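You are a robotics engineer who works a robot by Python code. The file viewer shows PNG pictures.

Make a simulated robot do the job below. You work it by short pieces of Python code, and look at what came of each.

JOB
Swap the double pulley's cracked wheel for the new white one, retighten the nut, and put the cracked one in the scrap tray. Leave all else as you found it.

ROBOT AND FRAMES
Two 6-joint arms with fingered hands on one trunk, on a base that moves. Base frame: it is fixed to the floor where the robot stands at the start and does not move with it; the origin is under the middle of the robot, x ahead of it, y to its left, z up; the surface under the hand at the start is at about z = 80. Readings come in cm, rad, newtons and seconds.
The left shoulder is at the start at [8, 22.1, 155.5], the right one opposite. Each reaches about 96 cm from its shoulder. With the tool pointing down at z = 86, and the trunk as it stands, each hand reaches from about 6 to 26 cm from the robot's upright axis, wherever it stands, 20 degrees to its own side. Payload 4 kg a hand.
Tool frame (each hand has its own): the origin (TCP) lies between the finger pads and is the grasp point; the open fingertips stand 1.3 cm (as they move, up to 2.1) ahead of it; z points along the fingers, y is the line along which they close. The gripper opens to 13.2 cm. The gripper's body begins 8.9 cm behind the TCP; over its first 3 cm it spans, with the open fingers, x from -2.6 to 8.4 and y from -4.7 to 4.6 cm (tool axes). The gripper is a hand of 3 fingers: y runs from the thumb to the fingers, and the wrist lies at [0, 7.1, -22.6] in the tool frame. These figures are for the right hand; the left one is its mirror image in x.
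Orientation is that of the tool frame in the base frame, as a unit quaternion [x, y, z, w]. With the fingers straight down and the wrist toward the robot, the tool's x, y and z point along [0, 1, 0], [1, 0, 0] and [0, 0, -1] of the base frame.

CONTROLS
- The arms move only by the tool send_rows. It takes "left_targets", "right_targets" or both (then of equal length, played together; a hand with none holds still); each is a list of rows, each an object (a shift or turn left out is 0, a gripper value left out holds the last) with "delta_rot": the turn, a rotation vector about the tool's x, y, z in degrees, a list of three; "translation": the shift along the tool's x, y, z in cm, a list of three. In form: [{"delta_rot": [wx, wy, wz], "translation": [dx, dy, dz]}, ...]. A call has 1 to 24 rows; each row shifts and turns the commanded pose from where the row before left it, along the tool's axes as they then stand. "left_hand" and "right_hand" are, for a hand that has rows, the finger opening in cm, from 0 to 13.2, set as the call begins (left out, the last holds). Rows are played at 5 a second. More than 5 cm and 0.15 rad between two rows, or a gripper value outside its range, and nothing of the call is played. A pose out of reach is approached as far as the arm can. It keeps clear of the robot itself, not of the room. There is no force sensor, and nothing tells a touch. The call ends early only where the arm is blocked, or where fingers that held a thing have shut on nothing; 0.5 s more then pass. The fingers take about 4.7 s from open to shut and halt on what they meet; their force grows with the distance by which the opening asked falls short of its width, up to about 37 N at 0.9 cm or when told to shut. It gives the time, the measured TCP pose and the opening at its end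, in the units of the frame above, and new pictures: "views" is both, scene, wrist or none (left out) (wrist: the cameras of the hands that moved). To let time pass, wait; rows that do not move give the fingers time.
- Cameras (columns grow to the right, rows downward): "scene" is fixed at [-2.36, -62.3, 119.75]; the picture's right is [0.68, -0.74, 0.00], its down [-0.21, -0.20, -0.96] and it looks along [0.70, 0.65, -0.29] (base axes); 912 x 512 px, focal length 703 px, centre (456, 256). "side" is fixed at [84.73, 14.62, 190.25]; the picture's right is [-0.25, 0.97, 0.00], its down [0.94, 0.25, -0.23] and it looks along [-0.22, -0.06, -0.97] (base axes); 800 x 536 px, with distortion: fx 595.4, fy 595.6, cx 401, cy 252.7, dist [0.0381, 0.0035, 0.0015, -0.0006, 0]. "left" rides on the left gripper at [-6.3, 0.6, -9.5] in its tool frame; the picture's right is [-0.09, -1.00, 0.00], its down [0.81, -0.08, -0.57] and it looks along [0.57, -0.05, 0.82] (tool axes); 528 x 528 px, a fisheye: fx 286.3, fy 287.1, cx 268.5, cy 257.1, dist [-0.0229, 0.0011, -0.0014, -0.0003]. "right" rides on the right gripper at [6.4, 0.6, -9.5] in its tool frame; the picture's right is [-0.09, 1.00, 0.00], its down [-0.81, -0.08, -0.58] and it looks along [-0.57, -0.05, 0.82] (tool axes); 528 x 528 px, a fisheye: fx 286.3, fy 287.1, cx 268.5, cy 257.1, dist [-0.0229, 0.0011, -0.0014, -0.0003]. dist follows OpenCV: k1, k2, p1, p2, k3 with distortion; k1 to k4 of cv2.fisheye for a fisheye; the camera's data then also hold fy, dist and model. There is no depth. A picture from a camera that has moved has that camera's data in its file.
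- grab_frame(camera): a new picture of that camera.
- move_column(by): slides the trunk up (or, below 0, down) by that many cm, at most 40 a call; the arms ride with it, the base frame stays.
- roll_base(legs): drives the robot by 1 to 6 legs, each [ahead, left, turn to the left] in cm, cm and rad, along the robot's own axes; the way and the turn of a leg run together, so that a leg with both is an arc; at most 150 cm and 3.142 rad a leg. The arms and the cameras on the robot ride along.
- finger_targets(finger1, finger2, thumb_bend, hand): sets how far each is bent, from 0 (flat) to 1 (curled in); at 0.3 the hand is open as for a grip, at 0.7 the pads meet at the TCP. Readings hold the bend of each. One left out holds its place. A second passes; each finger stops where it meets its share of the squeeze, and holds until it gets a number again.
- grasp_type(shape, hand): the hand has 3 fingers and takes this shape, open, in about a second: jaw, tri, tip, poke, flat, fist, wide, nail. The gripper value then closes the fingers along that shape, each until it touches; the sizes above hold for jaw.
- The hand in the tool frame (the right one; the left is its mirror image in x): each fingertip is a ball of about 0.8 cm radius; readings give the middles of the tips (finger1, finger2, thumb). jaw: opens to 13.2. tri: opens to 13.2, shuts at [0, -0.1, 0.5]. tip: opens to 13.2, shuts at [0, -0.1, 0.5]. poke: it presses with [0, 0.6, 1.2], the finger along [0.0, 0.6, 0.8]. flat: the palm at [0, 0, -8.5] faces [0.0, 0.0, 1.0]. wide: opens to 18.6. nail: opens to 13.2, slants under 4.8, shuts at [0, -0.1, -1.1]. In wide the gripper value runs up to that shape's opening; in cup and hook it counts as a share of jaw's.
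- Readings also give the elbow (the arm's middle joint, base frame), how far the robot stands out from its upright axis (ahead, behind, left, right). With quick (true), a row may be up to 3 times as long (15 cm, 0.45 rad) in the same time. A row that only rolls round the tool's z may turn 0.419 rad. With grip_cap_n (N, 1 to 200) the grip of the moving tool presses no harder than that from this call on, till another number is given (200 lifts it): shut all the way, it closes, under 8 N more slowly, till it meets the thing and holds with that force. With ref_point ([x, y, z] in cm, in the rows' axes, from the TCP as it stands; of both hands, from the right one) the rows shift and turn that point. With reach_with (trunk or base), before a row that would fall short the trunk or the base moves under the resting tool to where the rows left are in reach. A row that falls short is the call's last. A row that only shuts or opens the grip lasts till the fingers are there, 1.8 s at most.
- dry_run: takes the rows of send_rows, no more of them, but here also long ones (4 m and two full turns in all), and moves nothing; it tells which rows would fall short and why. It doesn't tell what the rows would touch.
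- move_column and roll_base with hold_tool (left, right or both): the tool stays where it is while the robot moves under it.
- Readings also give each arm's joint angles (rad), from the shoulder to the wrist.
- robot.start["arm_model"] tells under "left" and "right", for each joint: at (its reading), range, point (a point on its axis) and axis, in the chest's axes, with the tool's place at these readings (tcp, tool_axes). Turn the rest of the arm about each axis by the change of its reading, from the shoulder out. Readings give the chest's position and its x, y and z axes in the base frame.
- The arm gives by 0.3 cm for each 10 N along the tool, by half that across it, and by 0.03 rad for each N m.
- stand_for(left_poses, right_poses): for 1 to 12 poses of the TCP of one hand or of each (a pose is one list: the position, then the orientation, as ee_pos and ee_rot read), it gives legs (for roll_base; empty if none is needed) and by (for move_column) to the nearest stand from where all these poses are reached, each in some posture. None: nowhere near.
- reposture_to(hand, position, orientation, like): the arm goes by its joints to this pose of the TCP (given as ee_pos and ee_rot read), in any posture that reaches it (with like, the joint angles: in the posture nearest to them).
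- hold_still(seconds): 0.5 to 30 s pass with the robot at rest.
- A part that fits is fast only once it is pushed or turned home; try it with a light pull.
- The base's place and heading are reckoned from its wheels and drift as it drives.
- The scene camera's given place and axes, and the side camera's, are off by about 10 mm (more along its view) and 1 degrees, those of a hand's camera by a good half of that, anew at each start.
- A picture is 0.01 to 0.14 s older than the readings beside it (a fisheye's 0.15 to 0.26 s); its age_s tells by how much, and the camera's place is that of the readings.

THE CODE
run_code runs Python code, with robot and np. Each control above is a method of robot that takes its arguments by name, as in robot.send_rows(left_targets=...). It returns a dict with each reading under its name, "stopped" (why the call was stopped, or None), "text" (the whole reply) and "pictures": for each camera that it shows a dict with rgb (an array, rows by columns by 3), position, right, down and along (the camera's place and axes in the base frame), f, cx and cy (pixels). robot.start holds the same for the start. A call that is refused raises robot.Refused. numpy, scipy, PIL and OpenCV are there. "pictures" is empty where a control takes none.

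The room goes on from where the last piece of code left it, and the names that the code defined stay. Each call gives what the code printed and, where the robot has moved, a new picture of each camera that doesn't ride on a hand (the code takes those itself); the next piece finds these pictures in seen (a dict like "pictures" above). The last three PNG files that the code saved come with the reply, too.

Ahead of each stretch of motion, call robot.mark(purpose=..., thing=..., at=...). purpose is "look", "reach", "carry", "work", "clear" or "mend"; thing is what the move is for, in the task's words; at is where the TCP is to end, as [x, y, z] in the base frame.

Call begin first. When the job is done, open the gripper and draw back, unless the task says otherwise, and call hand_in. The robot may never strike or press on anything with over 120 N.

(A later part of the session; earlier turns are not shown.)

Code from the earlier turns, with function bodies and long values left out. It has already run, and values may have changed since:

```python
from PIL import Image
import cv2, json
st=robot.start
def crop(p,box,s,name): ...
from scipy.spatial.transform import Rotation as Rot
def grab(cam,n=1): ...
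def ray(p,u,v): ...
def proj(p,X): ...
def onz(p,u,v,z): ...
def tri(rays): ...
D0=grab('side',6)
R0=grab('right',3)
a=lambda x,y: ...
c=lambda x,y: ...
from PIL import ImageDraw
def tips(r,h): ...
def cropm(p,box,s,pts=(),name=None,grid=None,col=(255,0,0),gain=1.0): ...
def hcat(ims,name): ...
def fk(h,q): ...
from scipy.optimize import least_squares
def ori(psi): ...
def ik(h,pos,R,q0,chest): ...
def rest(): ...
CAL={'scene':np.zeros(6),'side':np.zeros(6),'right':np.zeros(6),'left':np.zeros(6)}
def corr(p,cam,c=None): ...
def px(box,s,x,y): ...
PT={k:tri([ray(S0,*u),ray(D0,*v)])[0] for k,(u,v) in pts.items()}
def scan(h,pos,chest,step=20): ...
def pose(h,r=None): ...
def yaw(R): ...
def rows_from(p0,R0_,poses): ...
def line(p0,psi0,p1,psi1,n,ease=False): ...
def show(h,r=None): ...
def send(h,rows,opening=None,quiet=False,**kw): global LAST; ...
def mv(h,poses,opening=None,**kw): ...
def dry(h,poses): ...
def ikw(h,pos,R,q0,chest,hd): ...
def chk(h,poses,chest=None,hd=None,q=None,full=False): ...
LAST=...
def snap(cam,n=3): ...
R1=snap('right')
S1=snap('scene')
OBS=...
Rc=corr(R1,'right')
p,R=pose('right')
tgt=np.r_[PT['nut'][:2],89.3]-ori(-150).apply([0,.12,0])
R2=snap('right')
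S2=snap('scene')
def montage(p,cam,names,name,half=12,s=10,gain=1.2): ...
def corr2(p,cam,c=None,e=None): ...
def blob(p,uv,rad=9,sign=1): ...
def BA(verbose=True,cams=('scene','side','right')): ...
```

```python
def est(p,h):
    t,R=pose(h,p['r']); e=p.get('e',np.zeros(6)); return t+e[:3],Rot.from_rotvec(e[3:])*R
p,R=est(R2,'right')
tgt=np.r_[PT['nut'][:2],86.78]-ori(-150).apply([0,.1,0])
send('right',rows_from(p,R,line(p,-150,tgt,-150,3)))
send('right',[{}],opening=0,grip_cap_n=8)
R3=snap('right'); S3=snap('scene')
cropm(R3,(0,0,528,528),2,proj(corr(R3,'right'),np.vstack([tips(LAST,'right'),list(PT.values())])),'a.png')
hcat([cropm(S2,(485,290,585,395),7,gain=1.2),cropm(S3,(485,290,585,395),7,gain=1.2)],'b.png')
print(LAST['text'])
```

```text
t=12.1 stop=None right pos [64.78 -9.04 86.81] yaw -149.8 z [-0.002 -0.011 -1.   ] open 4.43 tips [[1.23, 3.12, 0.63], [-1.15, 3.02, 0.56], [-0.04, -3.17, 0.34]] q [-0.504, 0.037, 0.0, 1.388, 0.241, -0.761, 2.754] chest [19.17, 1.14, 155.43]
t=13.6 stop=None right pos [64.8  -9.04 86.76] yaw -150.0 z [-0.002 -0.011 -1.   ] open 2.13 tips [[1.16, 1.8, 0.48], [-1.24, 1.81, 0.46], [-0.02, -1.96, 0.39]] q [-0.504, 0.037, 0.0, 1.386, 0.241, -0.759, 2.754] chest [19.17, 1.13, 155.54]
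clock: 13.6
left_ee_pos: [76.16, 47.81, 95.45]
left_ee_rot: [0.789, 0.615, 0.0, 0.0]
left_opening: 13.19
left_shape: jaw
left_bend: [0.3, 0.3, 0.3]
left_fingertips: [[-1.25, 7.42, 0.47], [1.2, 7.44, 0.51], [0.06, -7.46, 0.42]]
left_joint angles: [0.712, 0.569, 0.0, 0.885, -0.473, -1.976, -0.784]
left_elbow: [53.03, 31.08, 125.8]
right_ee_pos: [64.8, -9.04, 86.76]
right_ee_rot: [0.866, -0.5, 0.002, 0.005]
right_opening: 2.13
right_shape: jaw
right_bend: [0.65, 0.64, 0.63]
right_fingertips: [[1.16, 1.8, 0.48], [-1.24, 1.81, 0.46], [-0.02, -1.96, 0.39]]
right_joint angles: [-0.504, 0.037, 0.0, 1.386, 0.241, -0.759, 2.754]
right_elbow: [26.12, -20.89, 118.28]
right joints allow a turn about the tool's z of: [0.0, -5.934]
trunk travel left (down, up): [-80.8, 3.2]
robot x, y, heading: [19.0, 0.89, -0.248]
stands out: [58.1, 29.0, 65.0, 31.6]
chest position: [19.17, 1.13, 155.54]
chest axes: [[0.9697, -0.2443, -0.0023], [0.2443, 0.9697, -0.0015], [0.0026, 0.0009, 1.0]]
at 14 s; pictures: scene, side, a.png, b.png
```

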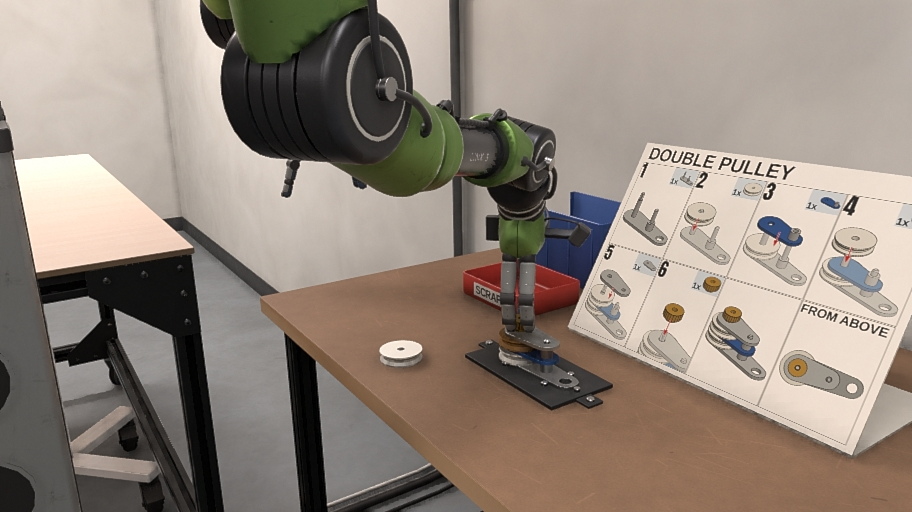

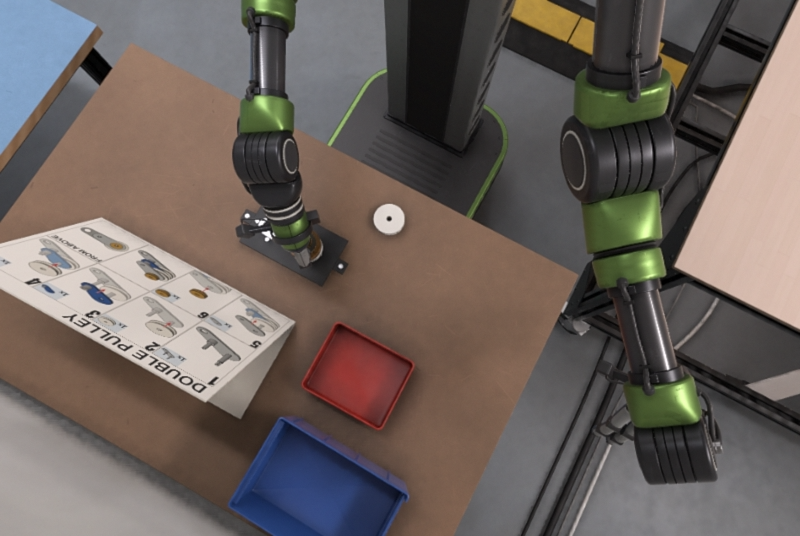

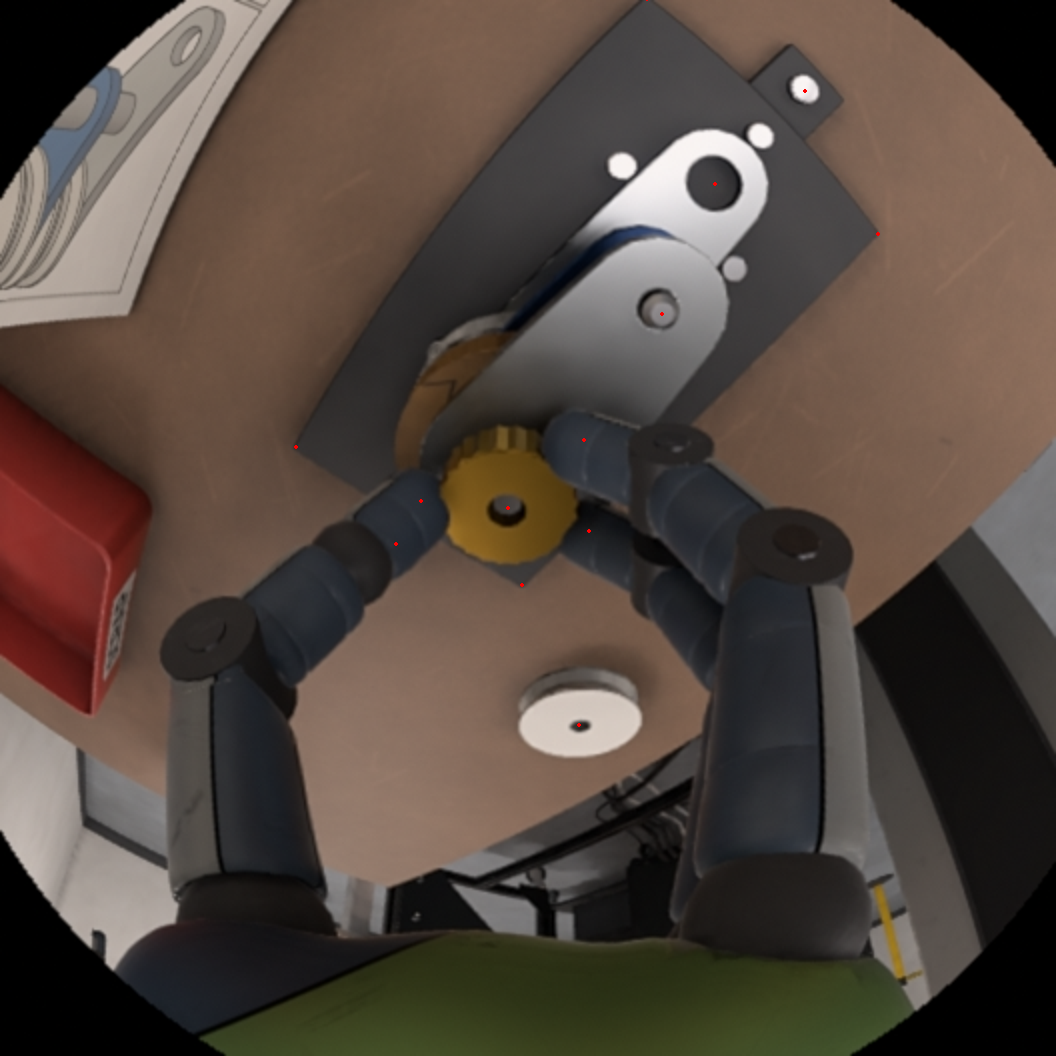

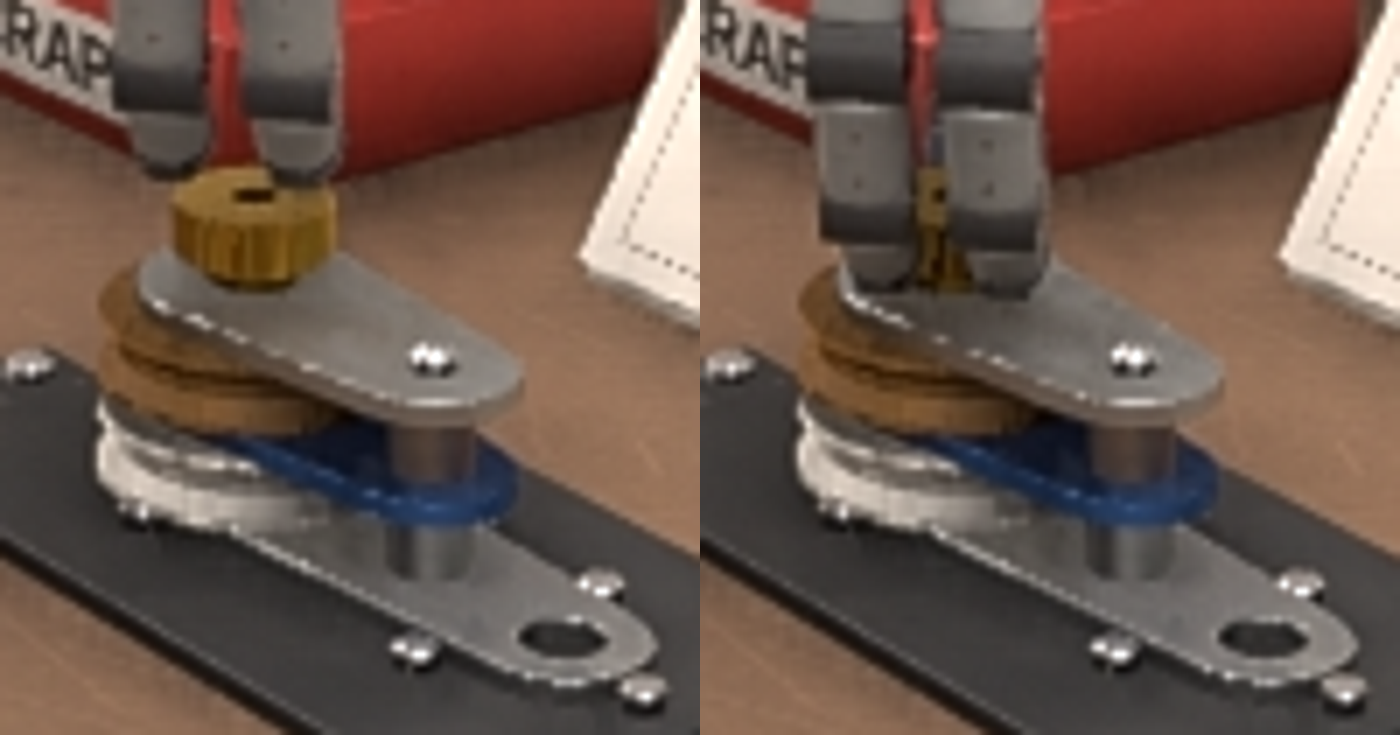

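```python
CMD={'right':(np.array([64.79,-9.03,86.78]),pose('right')[1])}
def go(h,poses,opening=None,**kw):
    r=send(h,rows_from(*CMD[h],poses),opening,**kw); CMD[h]=(np.array(poses[-1][0],float),poses[-1][1]); return r
NC=np.array([0,.11,0]); AX=np.array([64.70,-9.05])
def twist(a0,a1,z0,z1,n):
    return [(np.r_[AX,z0+(z1-z0)*t]-ori(a0+(a1-a0)*t).apply(NC),ori(a0+(a1-a0)*t)) for t in np.arange(1,n+1)/n]
robot.mark(purpose='work',thing='nut',at=[64.7,-9.05,86.9])
go('right',twist(-150,-150,86.78,86.78,2)+twist(-150,-70,86.78,86.8,10),opening=0,grip_cap_n=25)
R4=snap('right'); S4=snap('scene')
cropm(R4,(0,0,528,528),2,proj(corr(R4,'right'),np.vstack([tips(LAST,'right'),list(PT.values())])),'a.png')
hcat([cropm(S3,(485,290,585,395),7,gain=1.2),cropm(S4,(485,290,585,395),7,gain=1.2)],'b.png')
hcat([cropm(R3,(200,195,310,300),6,gain=1.5),cropm(R4,(200,195,310,300),6,gain=1.5)],'c.png')
```

```text
t=16.5 stop=None right pos [64.53 -8.92 86.75] yaw -69.8 z [ 0.001  0.004 -1.   ] open 2.14 tips [[1.24, 1.61, 0.45], [-1.2, 1.71, 0.43], [0.02, -1.86, 0.28]] q [-0.389, 0.262, 0.0, 1.096, 0.682, -1.538, 1.271] chest [19.19, 1.13, 155.54]
at 17 s; pictures: scene, side, a.png, b.png, c.png
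```

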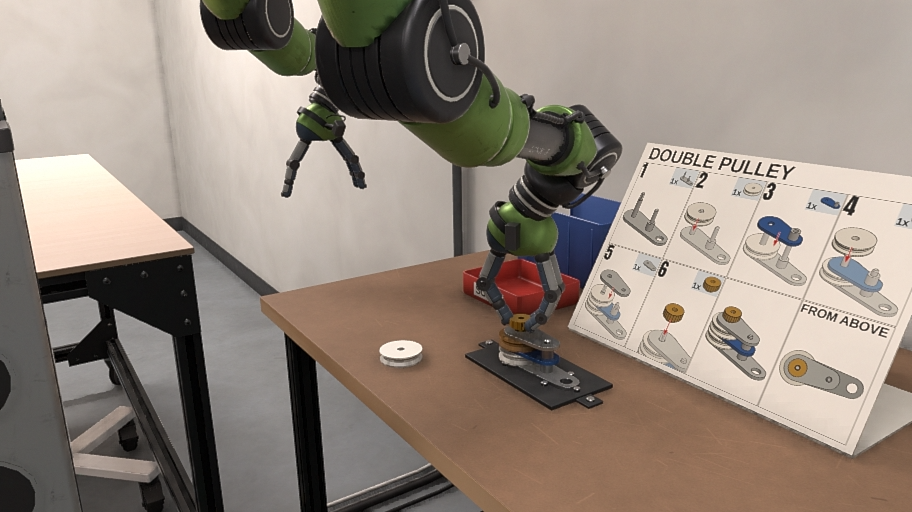

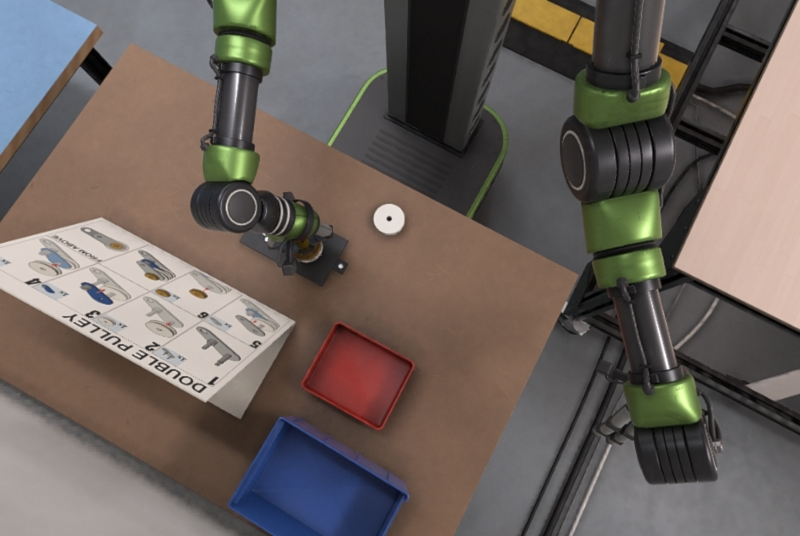

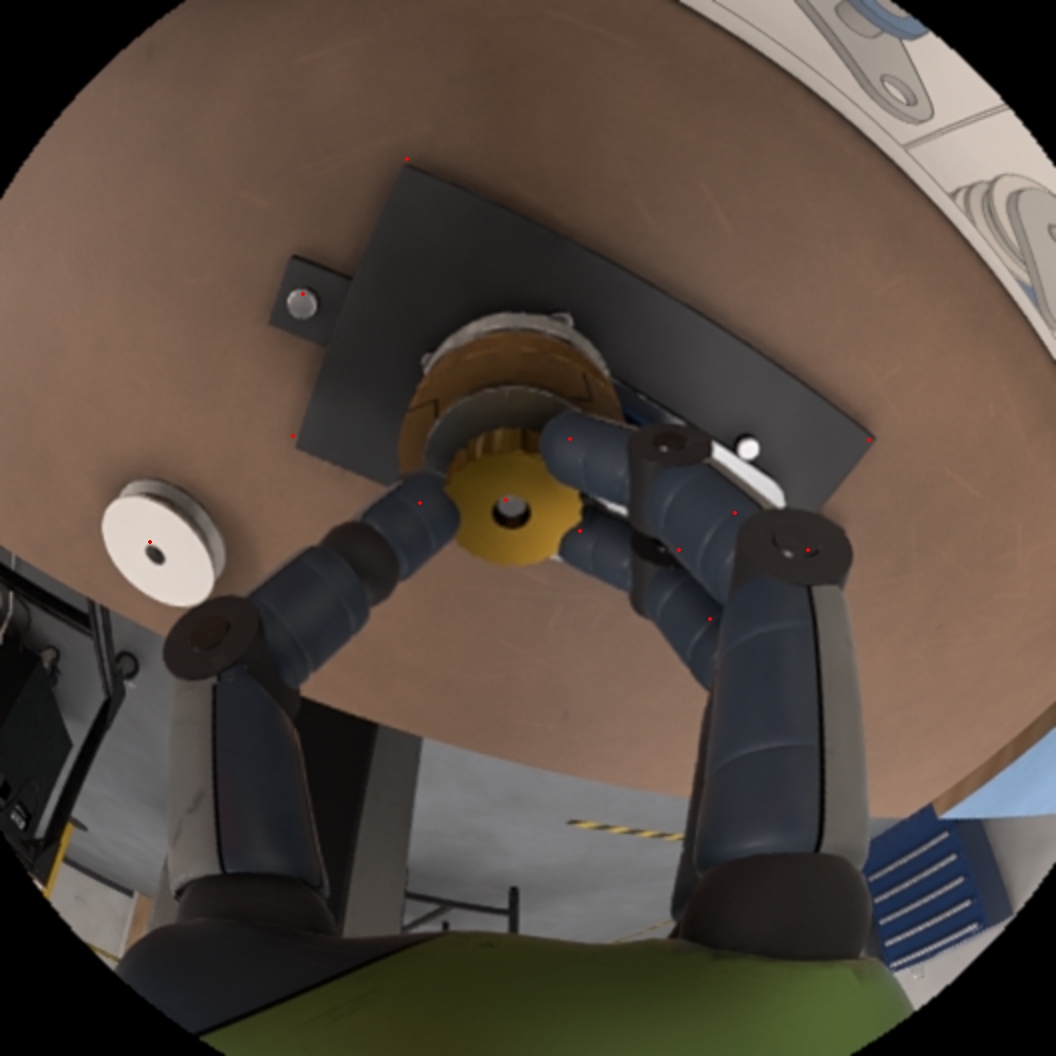

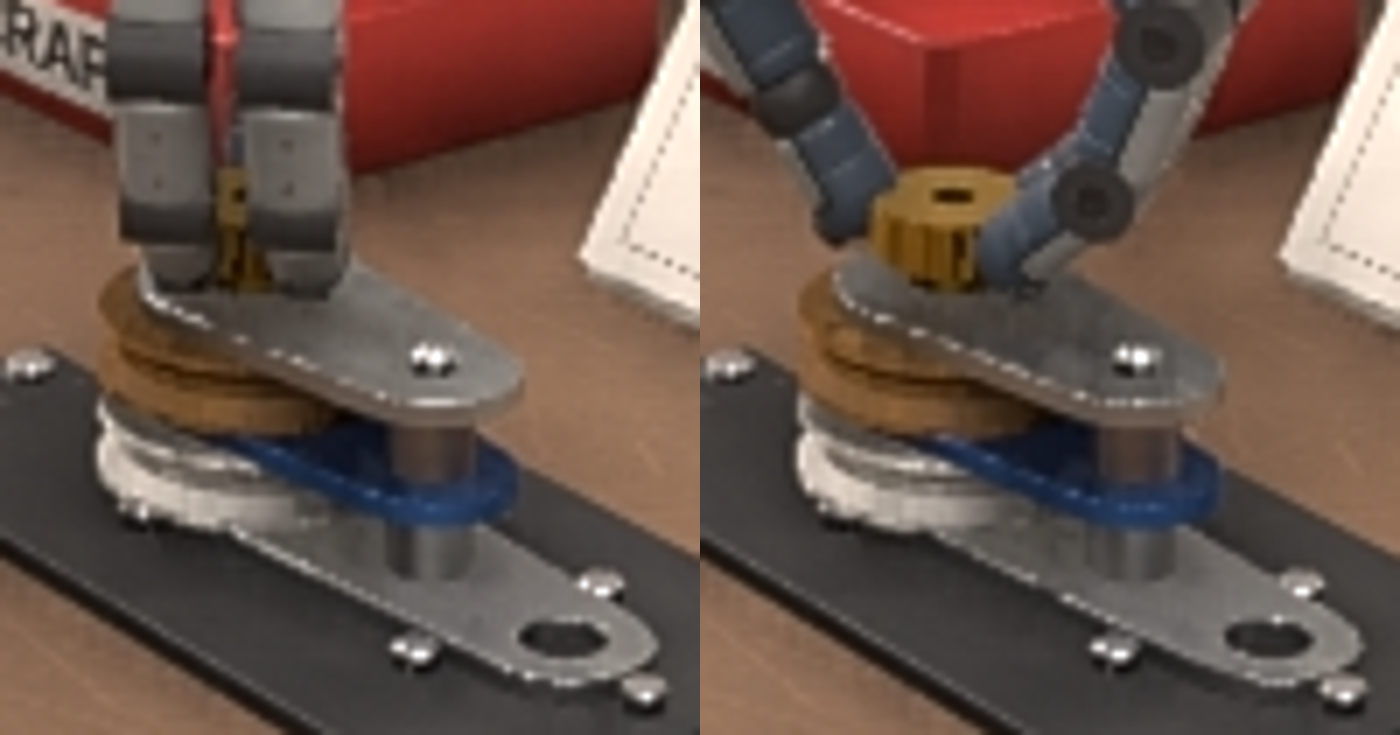

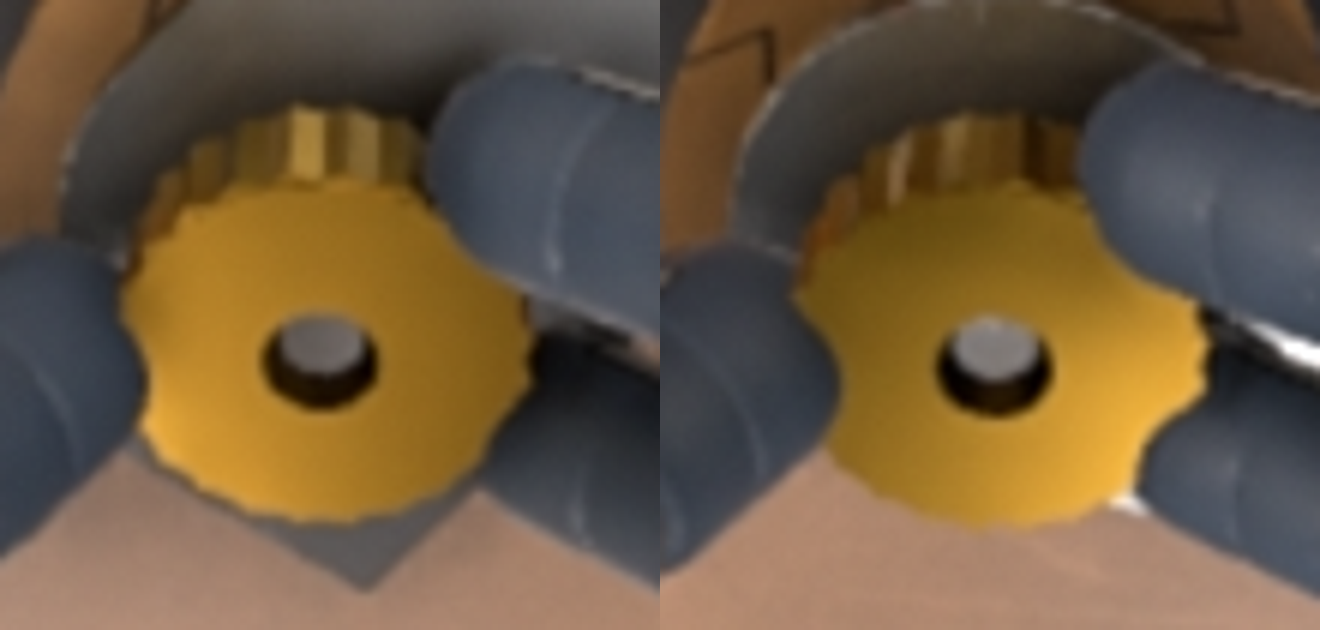

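```python
AX=np.array([64.76,-9.03])
go('right',twist(-70,54,86.81,86.87,15),opening=0,grip_cap_n=14)
R5=snap('right',1); S5=snap('scene',2)
if not LAST['stopped']: go('right',twist(54,180,86.87,86.93,15))
R6=snap('right'); S6=snap('scene')
hcat([cropm(p,(64,30,464,430),1.8,proj(corr(p,'right'),np.vstack([tips(p['r'],'right'),list(PT.values())]))) for p in(R5,R6)],'a.png')
hcat([cropm(p,(490,300,570,395),6,gain=1.2) for p in (S2,S5,S6)],'b.png')
hcat([cropm(p,(215,205,300,295),5.5,gain=1.5) for p in (R3,R5,R6)],'c.png')
```

```text
t=20.1 stop=None right pos [64.45 -9.13 86.66] yaw 54.3 z [-0.006  0.002 -1.   ] open 2.01 tips [[1.24, 1.61, 0.45], [-1.2, 1.71, 0.43], [-0.03, -1.88, 0.39]] q [-0.623, 0.438, 0.0, 0.833, -0.368, -1.866, -0.572] chest [19.2, 1.36, 155.55]
t=23.6 stop=None right pos [64.81 -9.04 86.69] yaw -179.8 z [-0.004  0.001 -1.   ] open 2.0 tips [[1.24, 1.61, 0.45], [-1.2, 1.71, 0.43], [-0.03, -1.88, 0.39]] q [-0.588, 0.042, 0.0, 1.382, -0.305, -0.778, -2.655] chest [19.17, 1.36, 155.56]
at 24 s; pictures: scene, side, a.png, b.png, c.png
```

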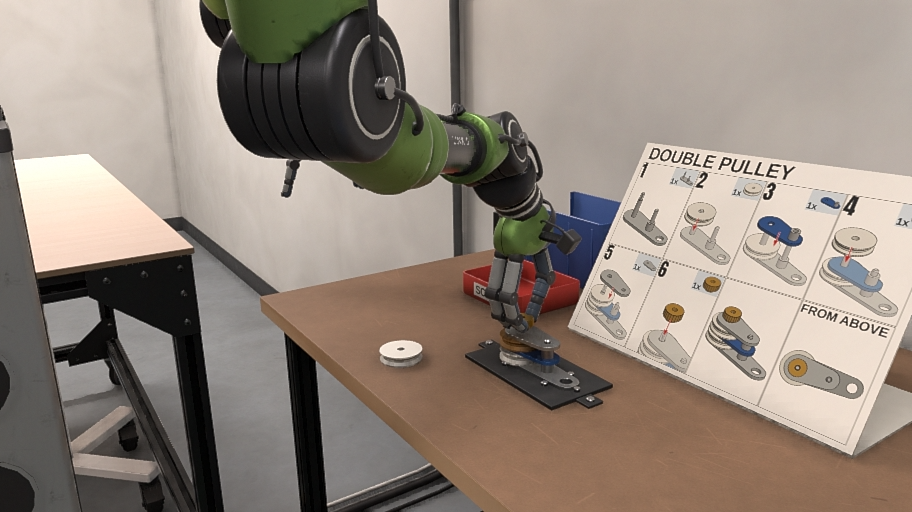

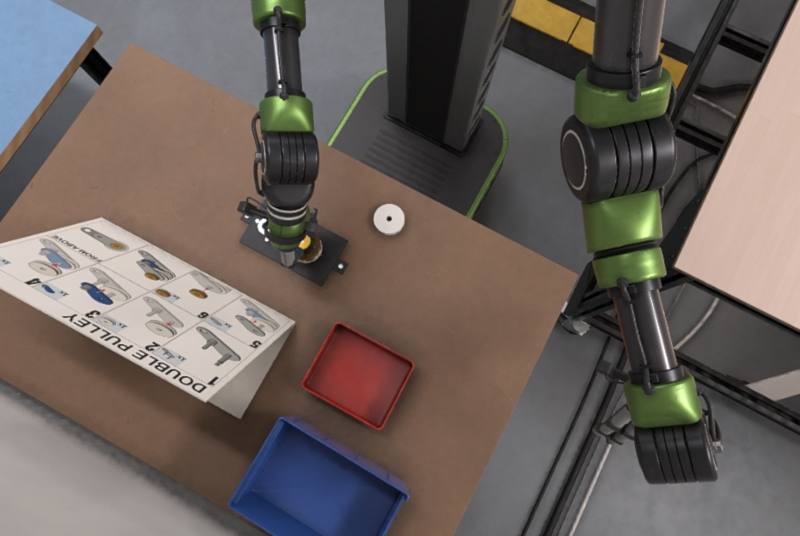

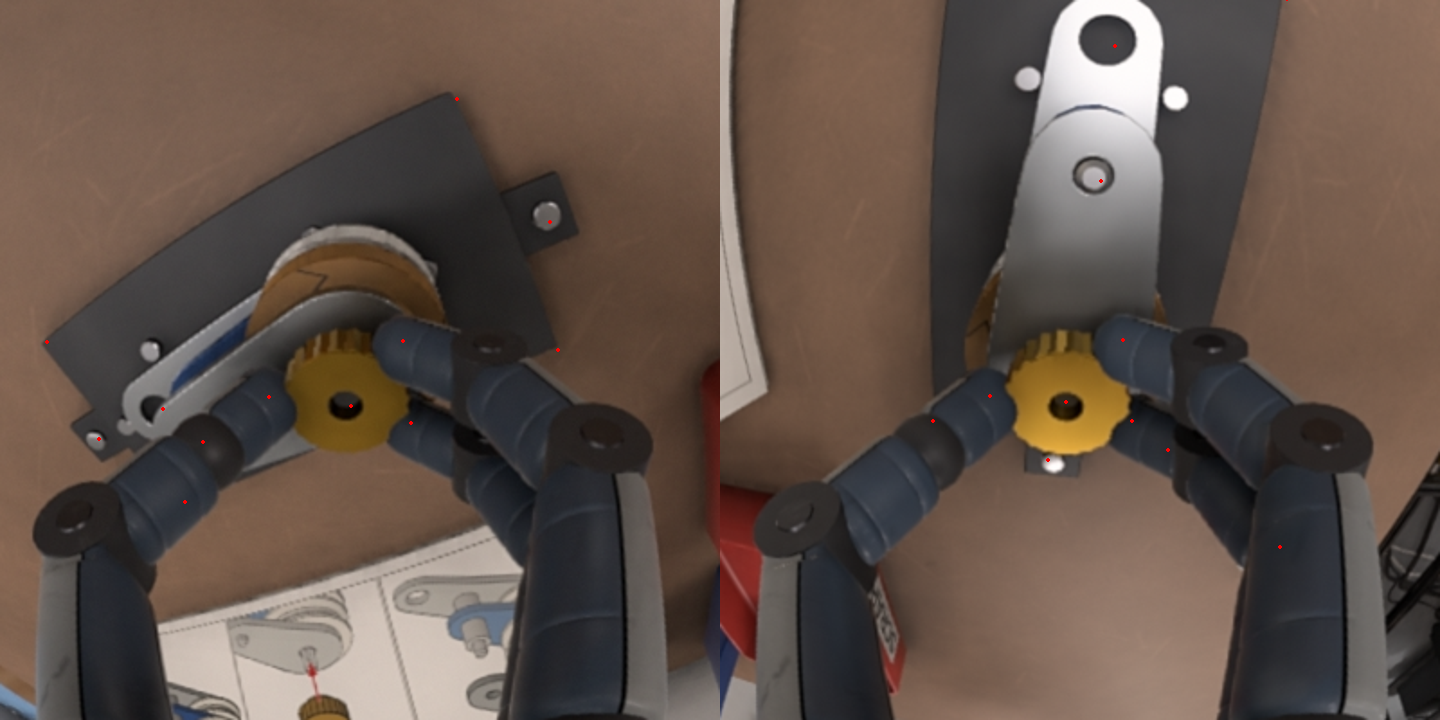

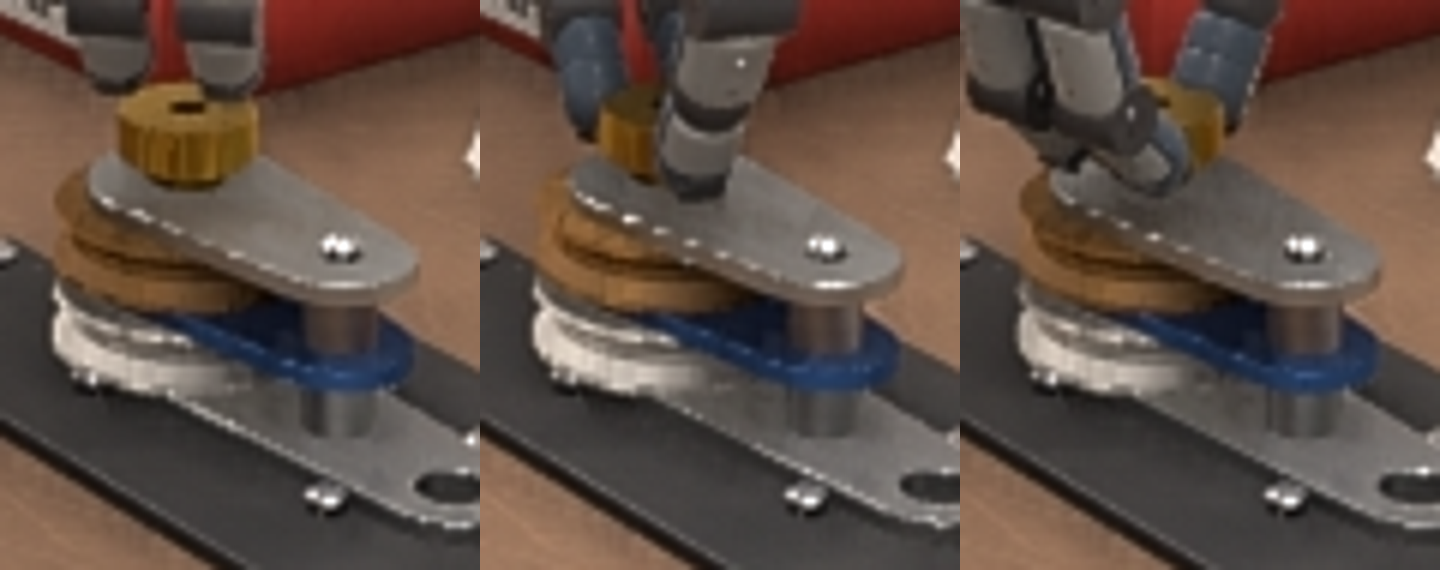

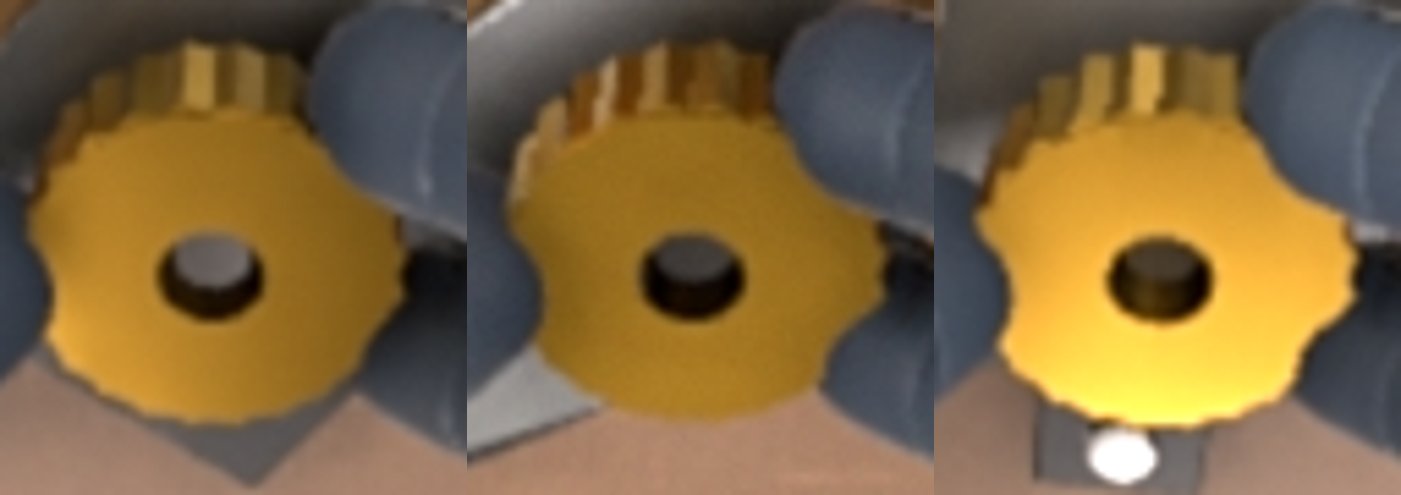

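```python
hcat([cropm(R2,(0,75,50,120),10,gain=1.3),cropm(R0,(430,45,480,90),10,gain=1.1),cropm(S2,(625,185,660,225),11)],'a.png')
def edge_pts(p,pc,X,T,w=5,fn=None,sign=0,mind=6):
    # X: model points, T: neighbours along the curve; returns found pixels, normals, strength
    img=np.asarray(p['rgb'],np.float32); g=fn(img).astype(np.float32) if fn else img.mean(2)
    a=proj(pc,X); t=proj(pc,T)-a; t/=np.linalg.norm(t,axis=1)[:,None]; nrm=np.c_[t[:,1],-t[:,0]]
    s=np.arange(-w-1,w+1.01,.25); U=a[:,None,:]+s[None,:,None]*nrm[:,None,:]
    prof=cv2.remap(g,U[...,0].astype(np.float32),U[...,1].astype(np.float32),cv2.INTER_CUBIC)
    d=prof[:,8:]-prof[:,:-8]; ss=s[4:-4]; d=np.abs(d) if sign==0 else d*sign
    k=d.argmax(1); mx=d.max(1); off=np.zeros(len(a))
    for i in range(len(a)):
        ww=np.clip(d[i]-.6*mx[i],0,None)*(np.abs(ss-ss[k[i]])<1.6); off[i]=(ww*ss).sum()/max(ww.sum(),1e-9)
    f=a+off[:,None]*nrm
    ok=(mx>mind)&(k>1)&(k<len(ss)-2)&(f.min(1)>4)&(f[:,0]<img.shape[1]-5)&(f[:,1]<img.shape[0]-5)
    def col(o): return cv2.remap(img,(f[:,0]+o*nrm[:,0]).astype(np.float32)[None],(f[:,1]+o*nrm[:,1]).astype(np.float32)[None],cv2.INTER_LINEAR)[0]
    return f,nrm,ok,col(-2.5),col(2.5)
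cropm(R5,(0,0,528,528),2,(),'b.png',gain=1.2); cropm(R6,(0,0,528,528),2,(),'c.png',gain=1.1)
```

```text
at 24 s; pictures: a.png, b.png, c.png
```

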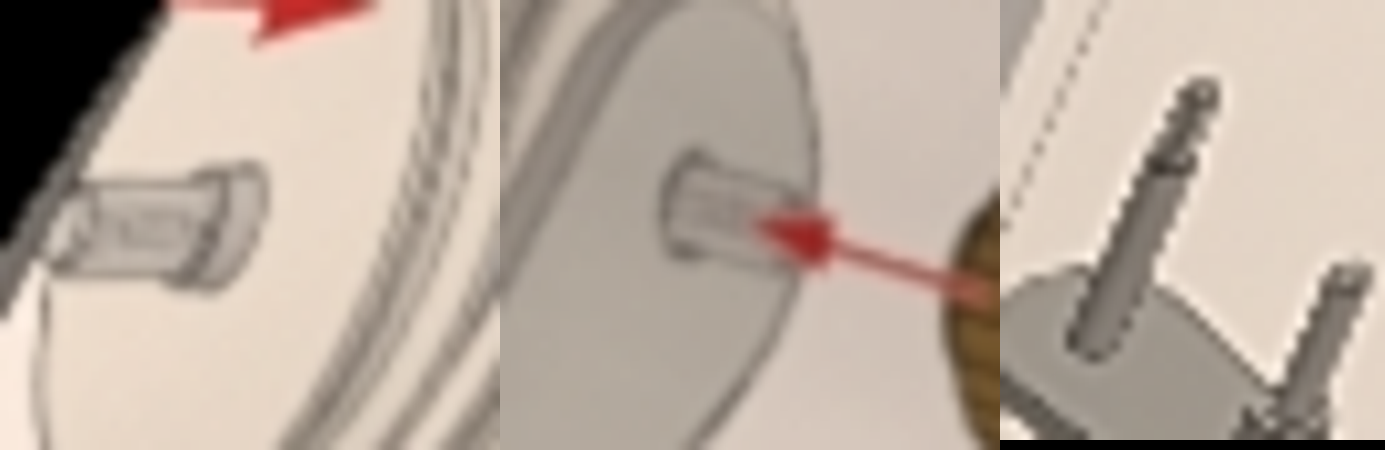

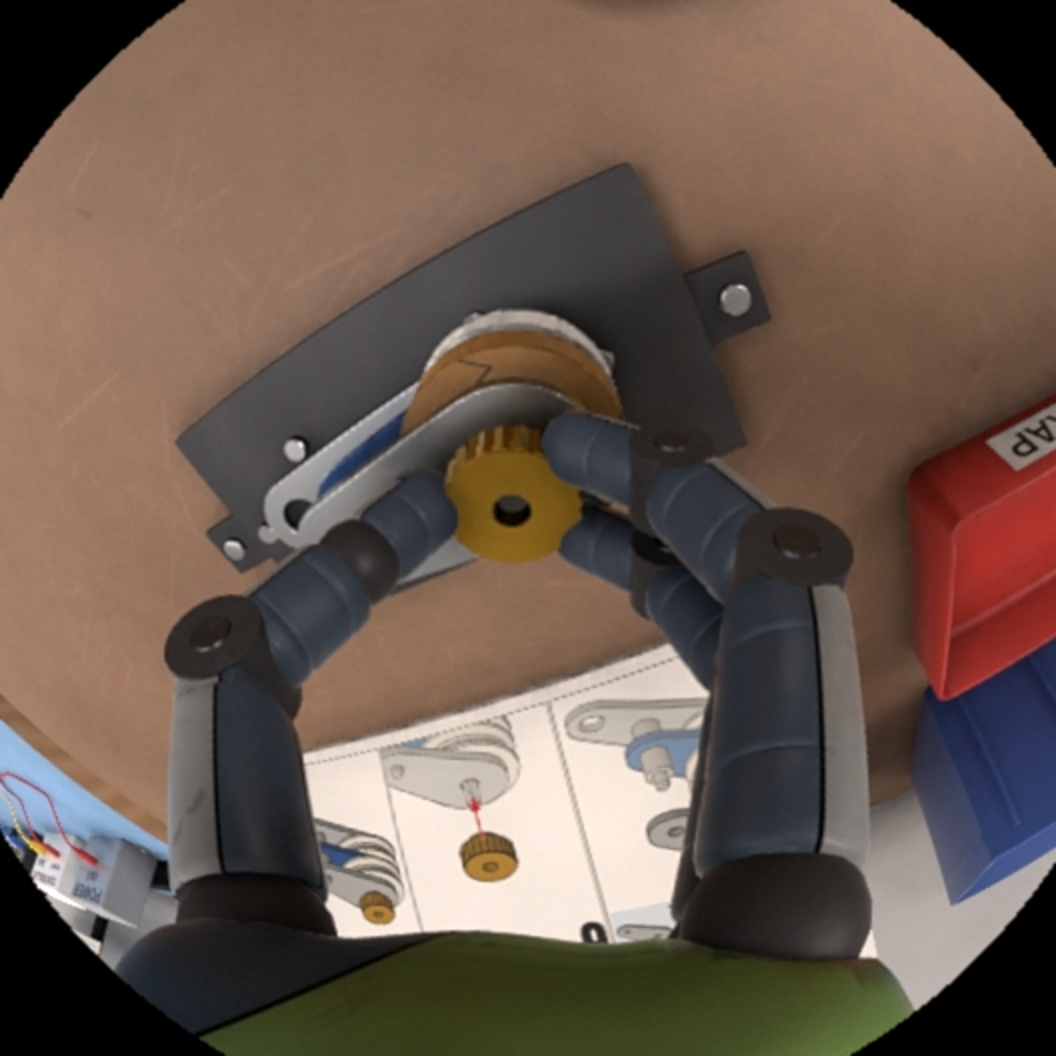

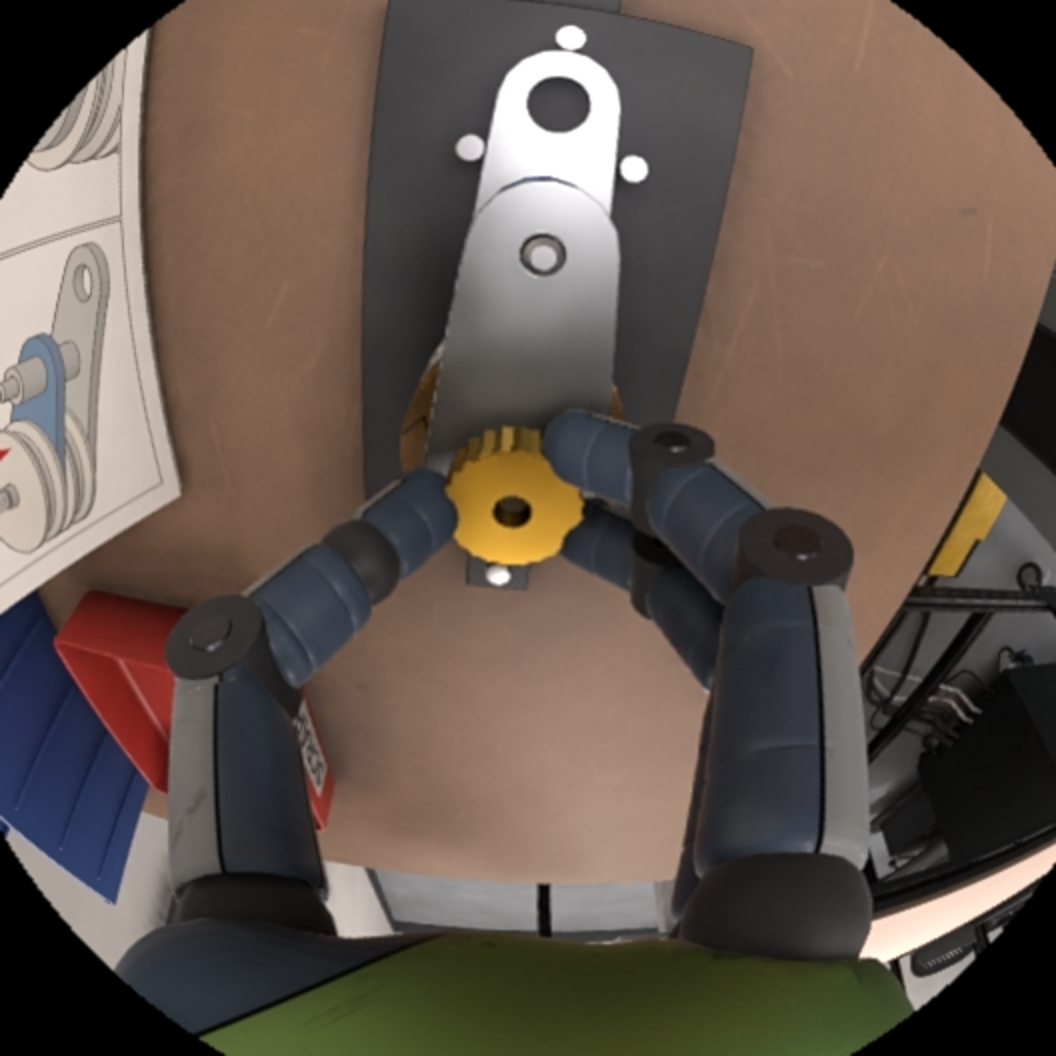

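```python
def add(p,cam,d,blobs=(),s=.6,rad=9):
    for k,uv in d.items():
        uv=px((0,0),2,*uv)
        if k in blobs:
            b=blob(p,uv,rad)
            if np.hypot(b[0]-uv[0],b[1]-uv[1])<1: uv=b
        OBS.append((cam,p,k,uv,s))
bl=('boltL','boltR')
add(R1,'right',{'nA':(624.5,274.5),'nB':(699,333.5)})
add(R2,'right',{'nA':(616,162),'nB':(736.5,134.5),'nC':(714,250)})
add(R3,'right',{'nA':(622,166),'nB':(761,135.5),'nC':(734.5,268.5),'boltR':(804.5,89),'c1':(879,233),'c4':(296,448),'c3':(522,587),'eye':(714,183),'pin':(661.5,312.5),'nut':(507,510),'new':(580.5,725.5)},bl)
add(R4,'right',{'nA':(748.5,448),'boltL':(302,304),'c4':(407,163),'c3':(296,447),'c2':(876,438),'new':(155,554)},bl)
add(R5,'right',{'nC':(294.5,449),'boltL':(735,299.5),'boltR':(234,548),'c3':(628,163),'c1':(175,441),'c4':(748,443)},bl)
add(R6,'right',{'nA':(470,148),'nB':(570.5,37.5),'nC':(634,168.5),'boltL':(498,576),'c1':(753,47)})
import inspect
PSIG=np.array([.12,.12,.12,.005,.005,.01])
def BA(cams=('scene','side','right')):
    ob=[o for o in OBS if o[0] in cams]
    names=sorted({o[2] for o in ob if isinstance(o[2],str)}); pics=list({id(o[1]):o[1] for o in ob if o[0] in('right','left')}.values())
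    for n in names:
        if n not in PT: PT[n]=tri([ray(corr2(o[1],o[0]),*o[3]) for o in ob if isinstance(o[2],str) and o[2]==n])[0]
    nc=6*len(cams); npt=nc+3*len(names)
    x0=np.r_[np.concatenate([CAL[c] for c in cams]),np.concatenate([PT[n] for n in names]),np.concatenate([p.get('e',np.zeros(6)) for p in pics])]
    def f(x):
        C={c:x[6*i:6*i+6] for i,c in enumerate(cams)}; Q={n:x[nc+3*i:nc+3+3*i] for i,n in enumerate(names)}; E={id(p):x[npt+6*i:npt+6*i+6] for i,p in enumerate(pics)}
        r=[];cache={}
        for cam,p,n,uv,s in ob:
            key=(id(p),isinstance(n,str))
            if key not in cache: cache[key]=corr2(p,cam,C[cam],E[id(p)]) if key[1] and id(p) in E else corr(p,cam,C[cam])
            r+=list((proj(cache[key],Q[n] if key[1] else n)[0]-uv)/s)
        for c in cams: r+=list(C[c]/((.6 if c in('right','left') else 1)*np.array([1,1,1.5,.017,.017,.017])))
        for p in pics: r+=list(E[id(p)]/PSIG)
        r+=[(Q[a][2]-Q['c1'][2])/.02 for a in('c2','c3','c4')]+[(Q['boltL'][2]-Q['boltR'][2])/.02]+[(Q[a][2]-Q['nA'][2])/.02 for a in('nB','nC')]
        return np.array(r)
    s=least_squares(f,x0,loss='soft_l1',f_scale=2,x_scale='jac'); x=s.x
    sd=np.sqrt(np.diag(np.linalg.pinv(s.jac.T@s.jac)))
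    for i,c in enumerate(cams): CAL[c]=x[6*i:6*i+6]; print(c,CAL[c],sd[6*i:6*i+6])
    for i,n in enumerate(names): PT[n]=x[nc+3*i:nc+3+3*i]; print(n,PT[n],end='; ')
    print()
    for i,p in enumerate(pics): p['e']=x[npt+6*i:npt+6*i+6]; print('pose err',p['e'])
    for i,o in enumerate(ob):
        e=s.fun[2*i:2*i+2]
        if np.abs(e).max()>1.5: print('res',i,o[0],o[2],e*o[4])
BA()
for p in (R1,R2,R3,R4,R5,R6):
    t,R=est(p,'right'); print(t,round(yaw(R),1),R.apply([0,0,1]))
go('right',twist(180,183,86.93,87.28,2))
R7=snap('right'); S7=snap('scene')
hcat([cropm(p,(490,300,590,400),7,gain=1.2) for p in (S6,S7)],'b.png')
hcat([cropm(p,(200,100,320,310),4.5,gain=1.3) for p in (R6,R7)],'c.png')
```

```text
scene [-1.266 -0.956 -0.647  0.007 -0.009  0.013] [0.498 0.461 0.407 0.005 0.005 0.004]
side [-0.336  0.674  0.531 -0.006  0.001 -0.004] [0.678 0.713 0.274 0.007 0.006 0.003]
right [ 0.61  -0.147 -1.046 -0.007  0.007 -0.001] [0.065 0.057 0.071 0.004 0.004 0.004]
boltL [66.342 -1.994 80.922]; boltR [ 61.554 -21.802  80.92 ]; c1 [ 57.038 -19.474  80.788]; c2 [ 66.699 -21.743  80.791]; c3 [61.275 -2.049 80.795]; c4 [70.866 -4.353 80.781]; eye [ 62.636 -17.519  81.39 ]; nA [ 65.031 -16.67   81.231]; nB [ 62.122 -19.551  81.232]; nC [ 60.829 -15.676  81.232]; new [55.4    4.331 81.692]; nut [64.68  -9.013 86.883]; pin [ 63.421 -14.006  85.479]; 
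pose err [-0.069 -0.032 -0.003 -0.001  0.002  0.005]
pose err [-0.008 -0.035  0.049 -0.003 -0.001  0.005]
pose err [0.065 0.061 0.093 0.001 0.001 0.001]
pose err [-0.035 -0.024  0.026 -0.    -0.001  0.001]
pose err [ 0.012  0.161 -0.123 -0.003 -0.001 -0.017]
pose err [ 0.172 -0.04  -0.028 -0.001 -0.002 -0.007]
pose err [-0.001 -0.003 -0.142  0.    -0.001 -0.021]
res 45 right [ 63.93  -16.187  92.94 ] [ 0.842 -2.253]
res 60 right [67.465 -7.389 89.198] [-2.591  4.045]
[ 63.112 -12.085  93.509] -94.6 [ 0.005 -0.007 -1.   ]
[64.805 -8.949 89.623] -149.9 [-0.001  0.005 -1.   ]
[64.765 -9.064 86.786] -150.0 [-0.    -0.011 -1.   ]
[64.542 -8.759 86.627] -70.8 [ 0.003  0.002 -1.   ]
[64.622 -9.17  86.632] 53.9 [-0.004  0.001 -1.   ]
[64.809 -9.043 86.548] 179.0 [-0.004  0.002 -1.   ]
t=24.4 stop=None right pos [64.78 -9.01 87.  ] yaw -176.8 z [-0.003  0.006 -1.   ] open 1.98 tips [[1.24, 1.61, 0.45], [-1.2, 1.71, 0.43], [-0.03, -1.88, 0.39]] q [-0.579, 0.035, 0.0, 1.396, -0.251, -0.766, -2.74] chest [19.26, 1.26, 155.54]
at 24 s; pictures: scene, side, b.png, c.png
```

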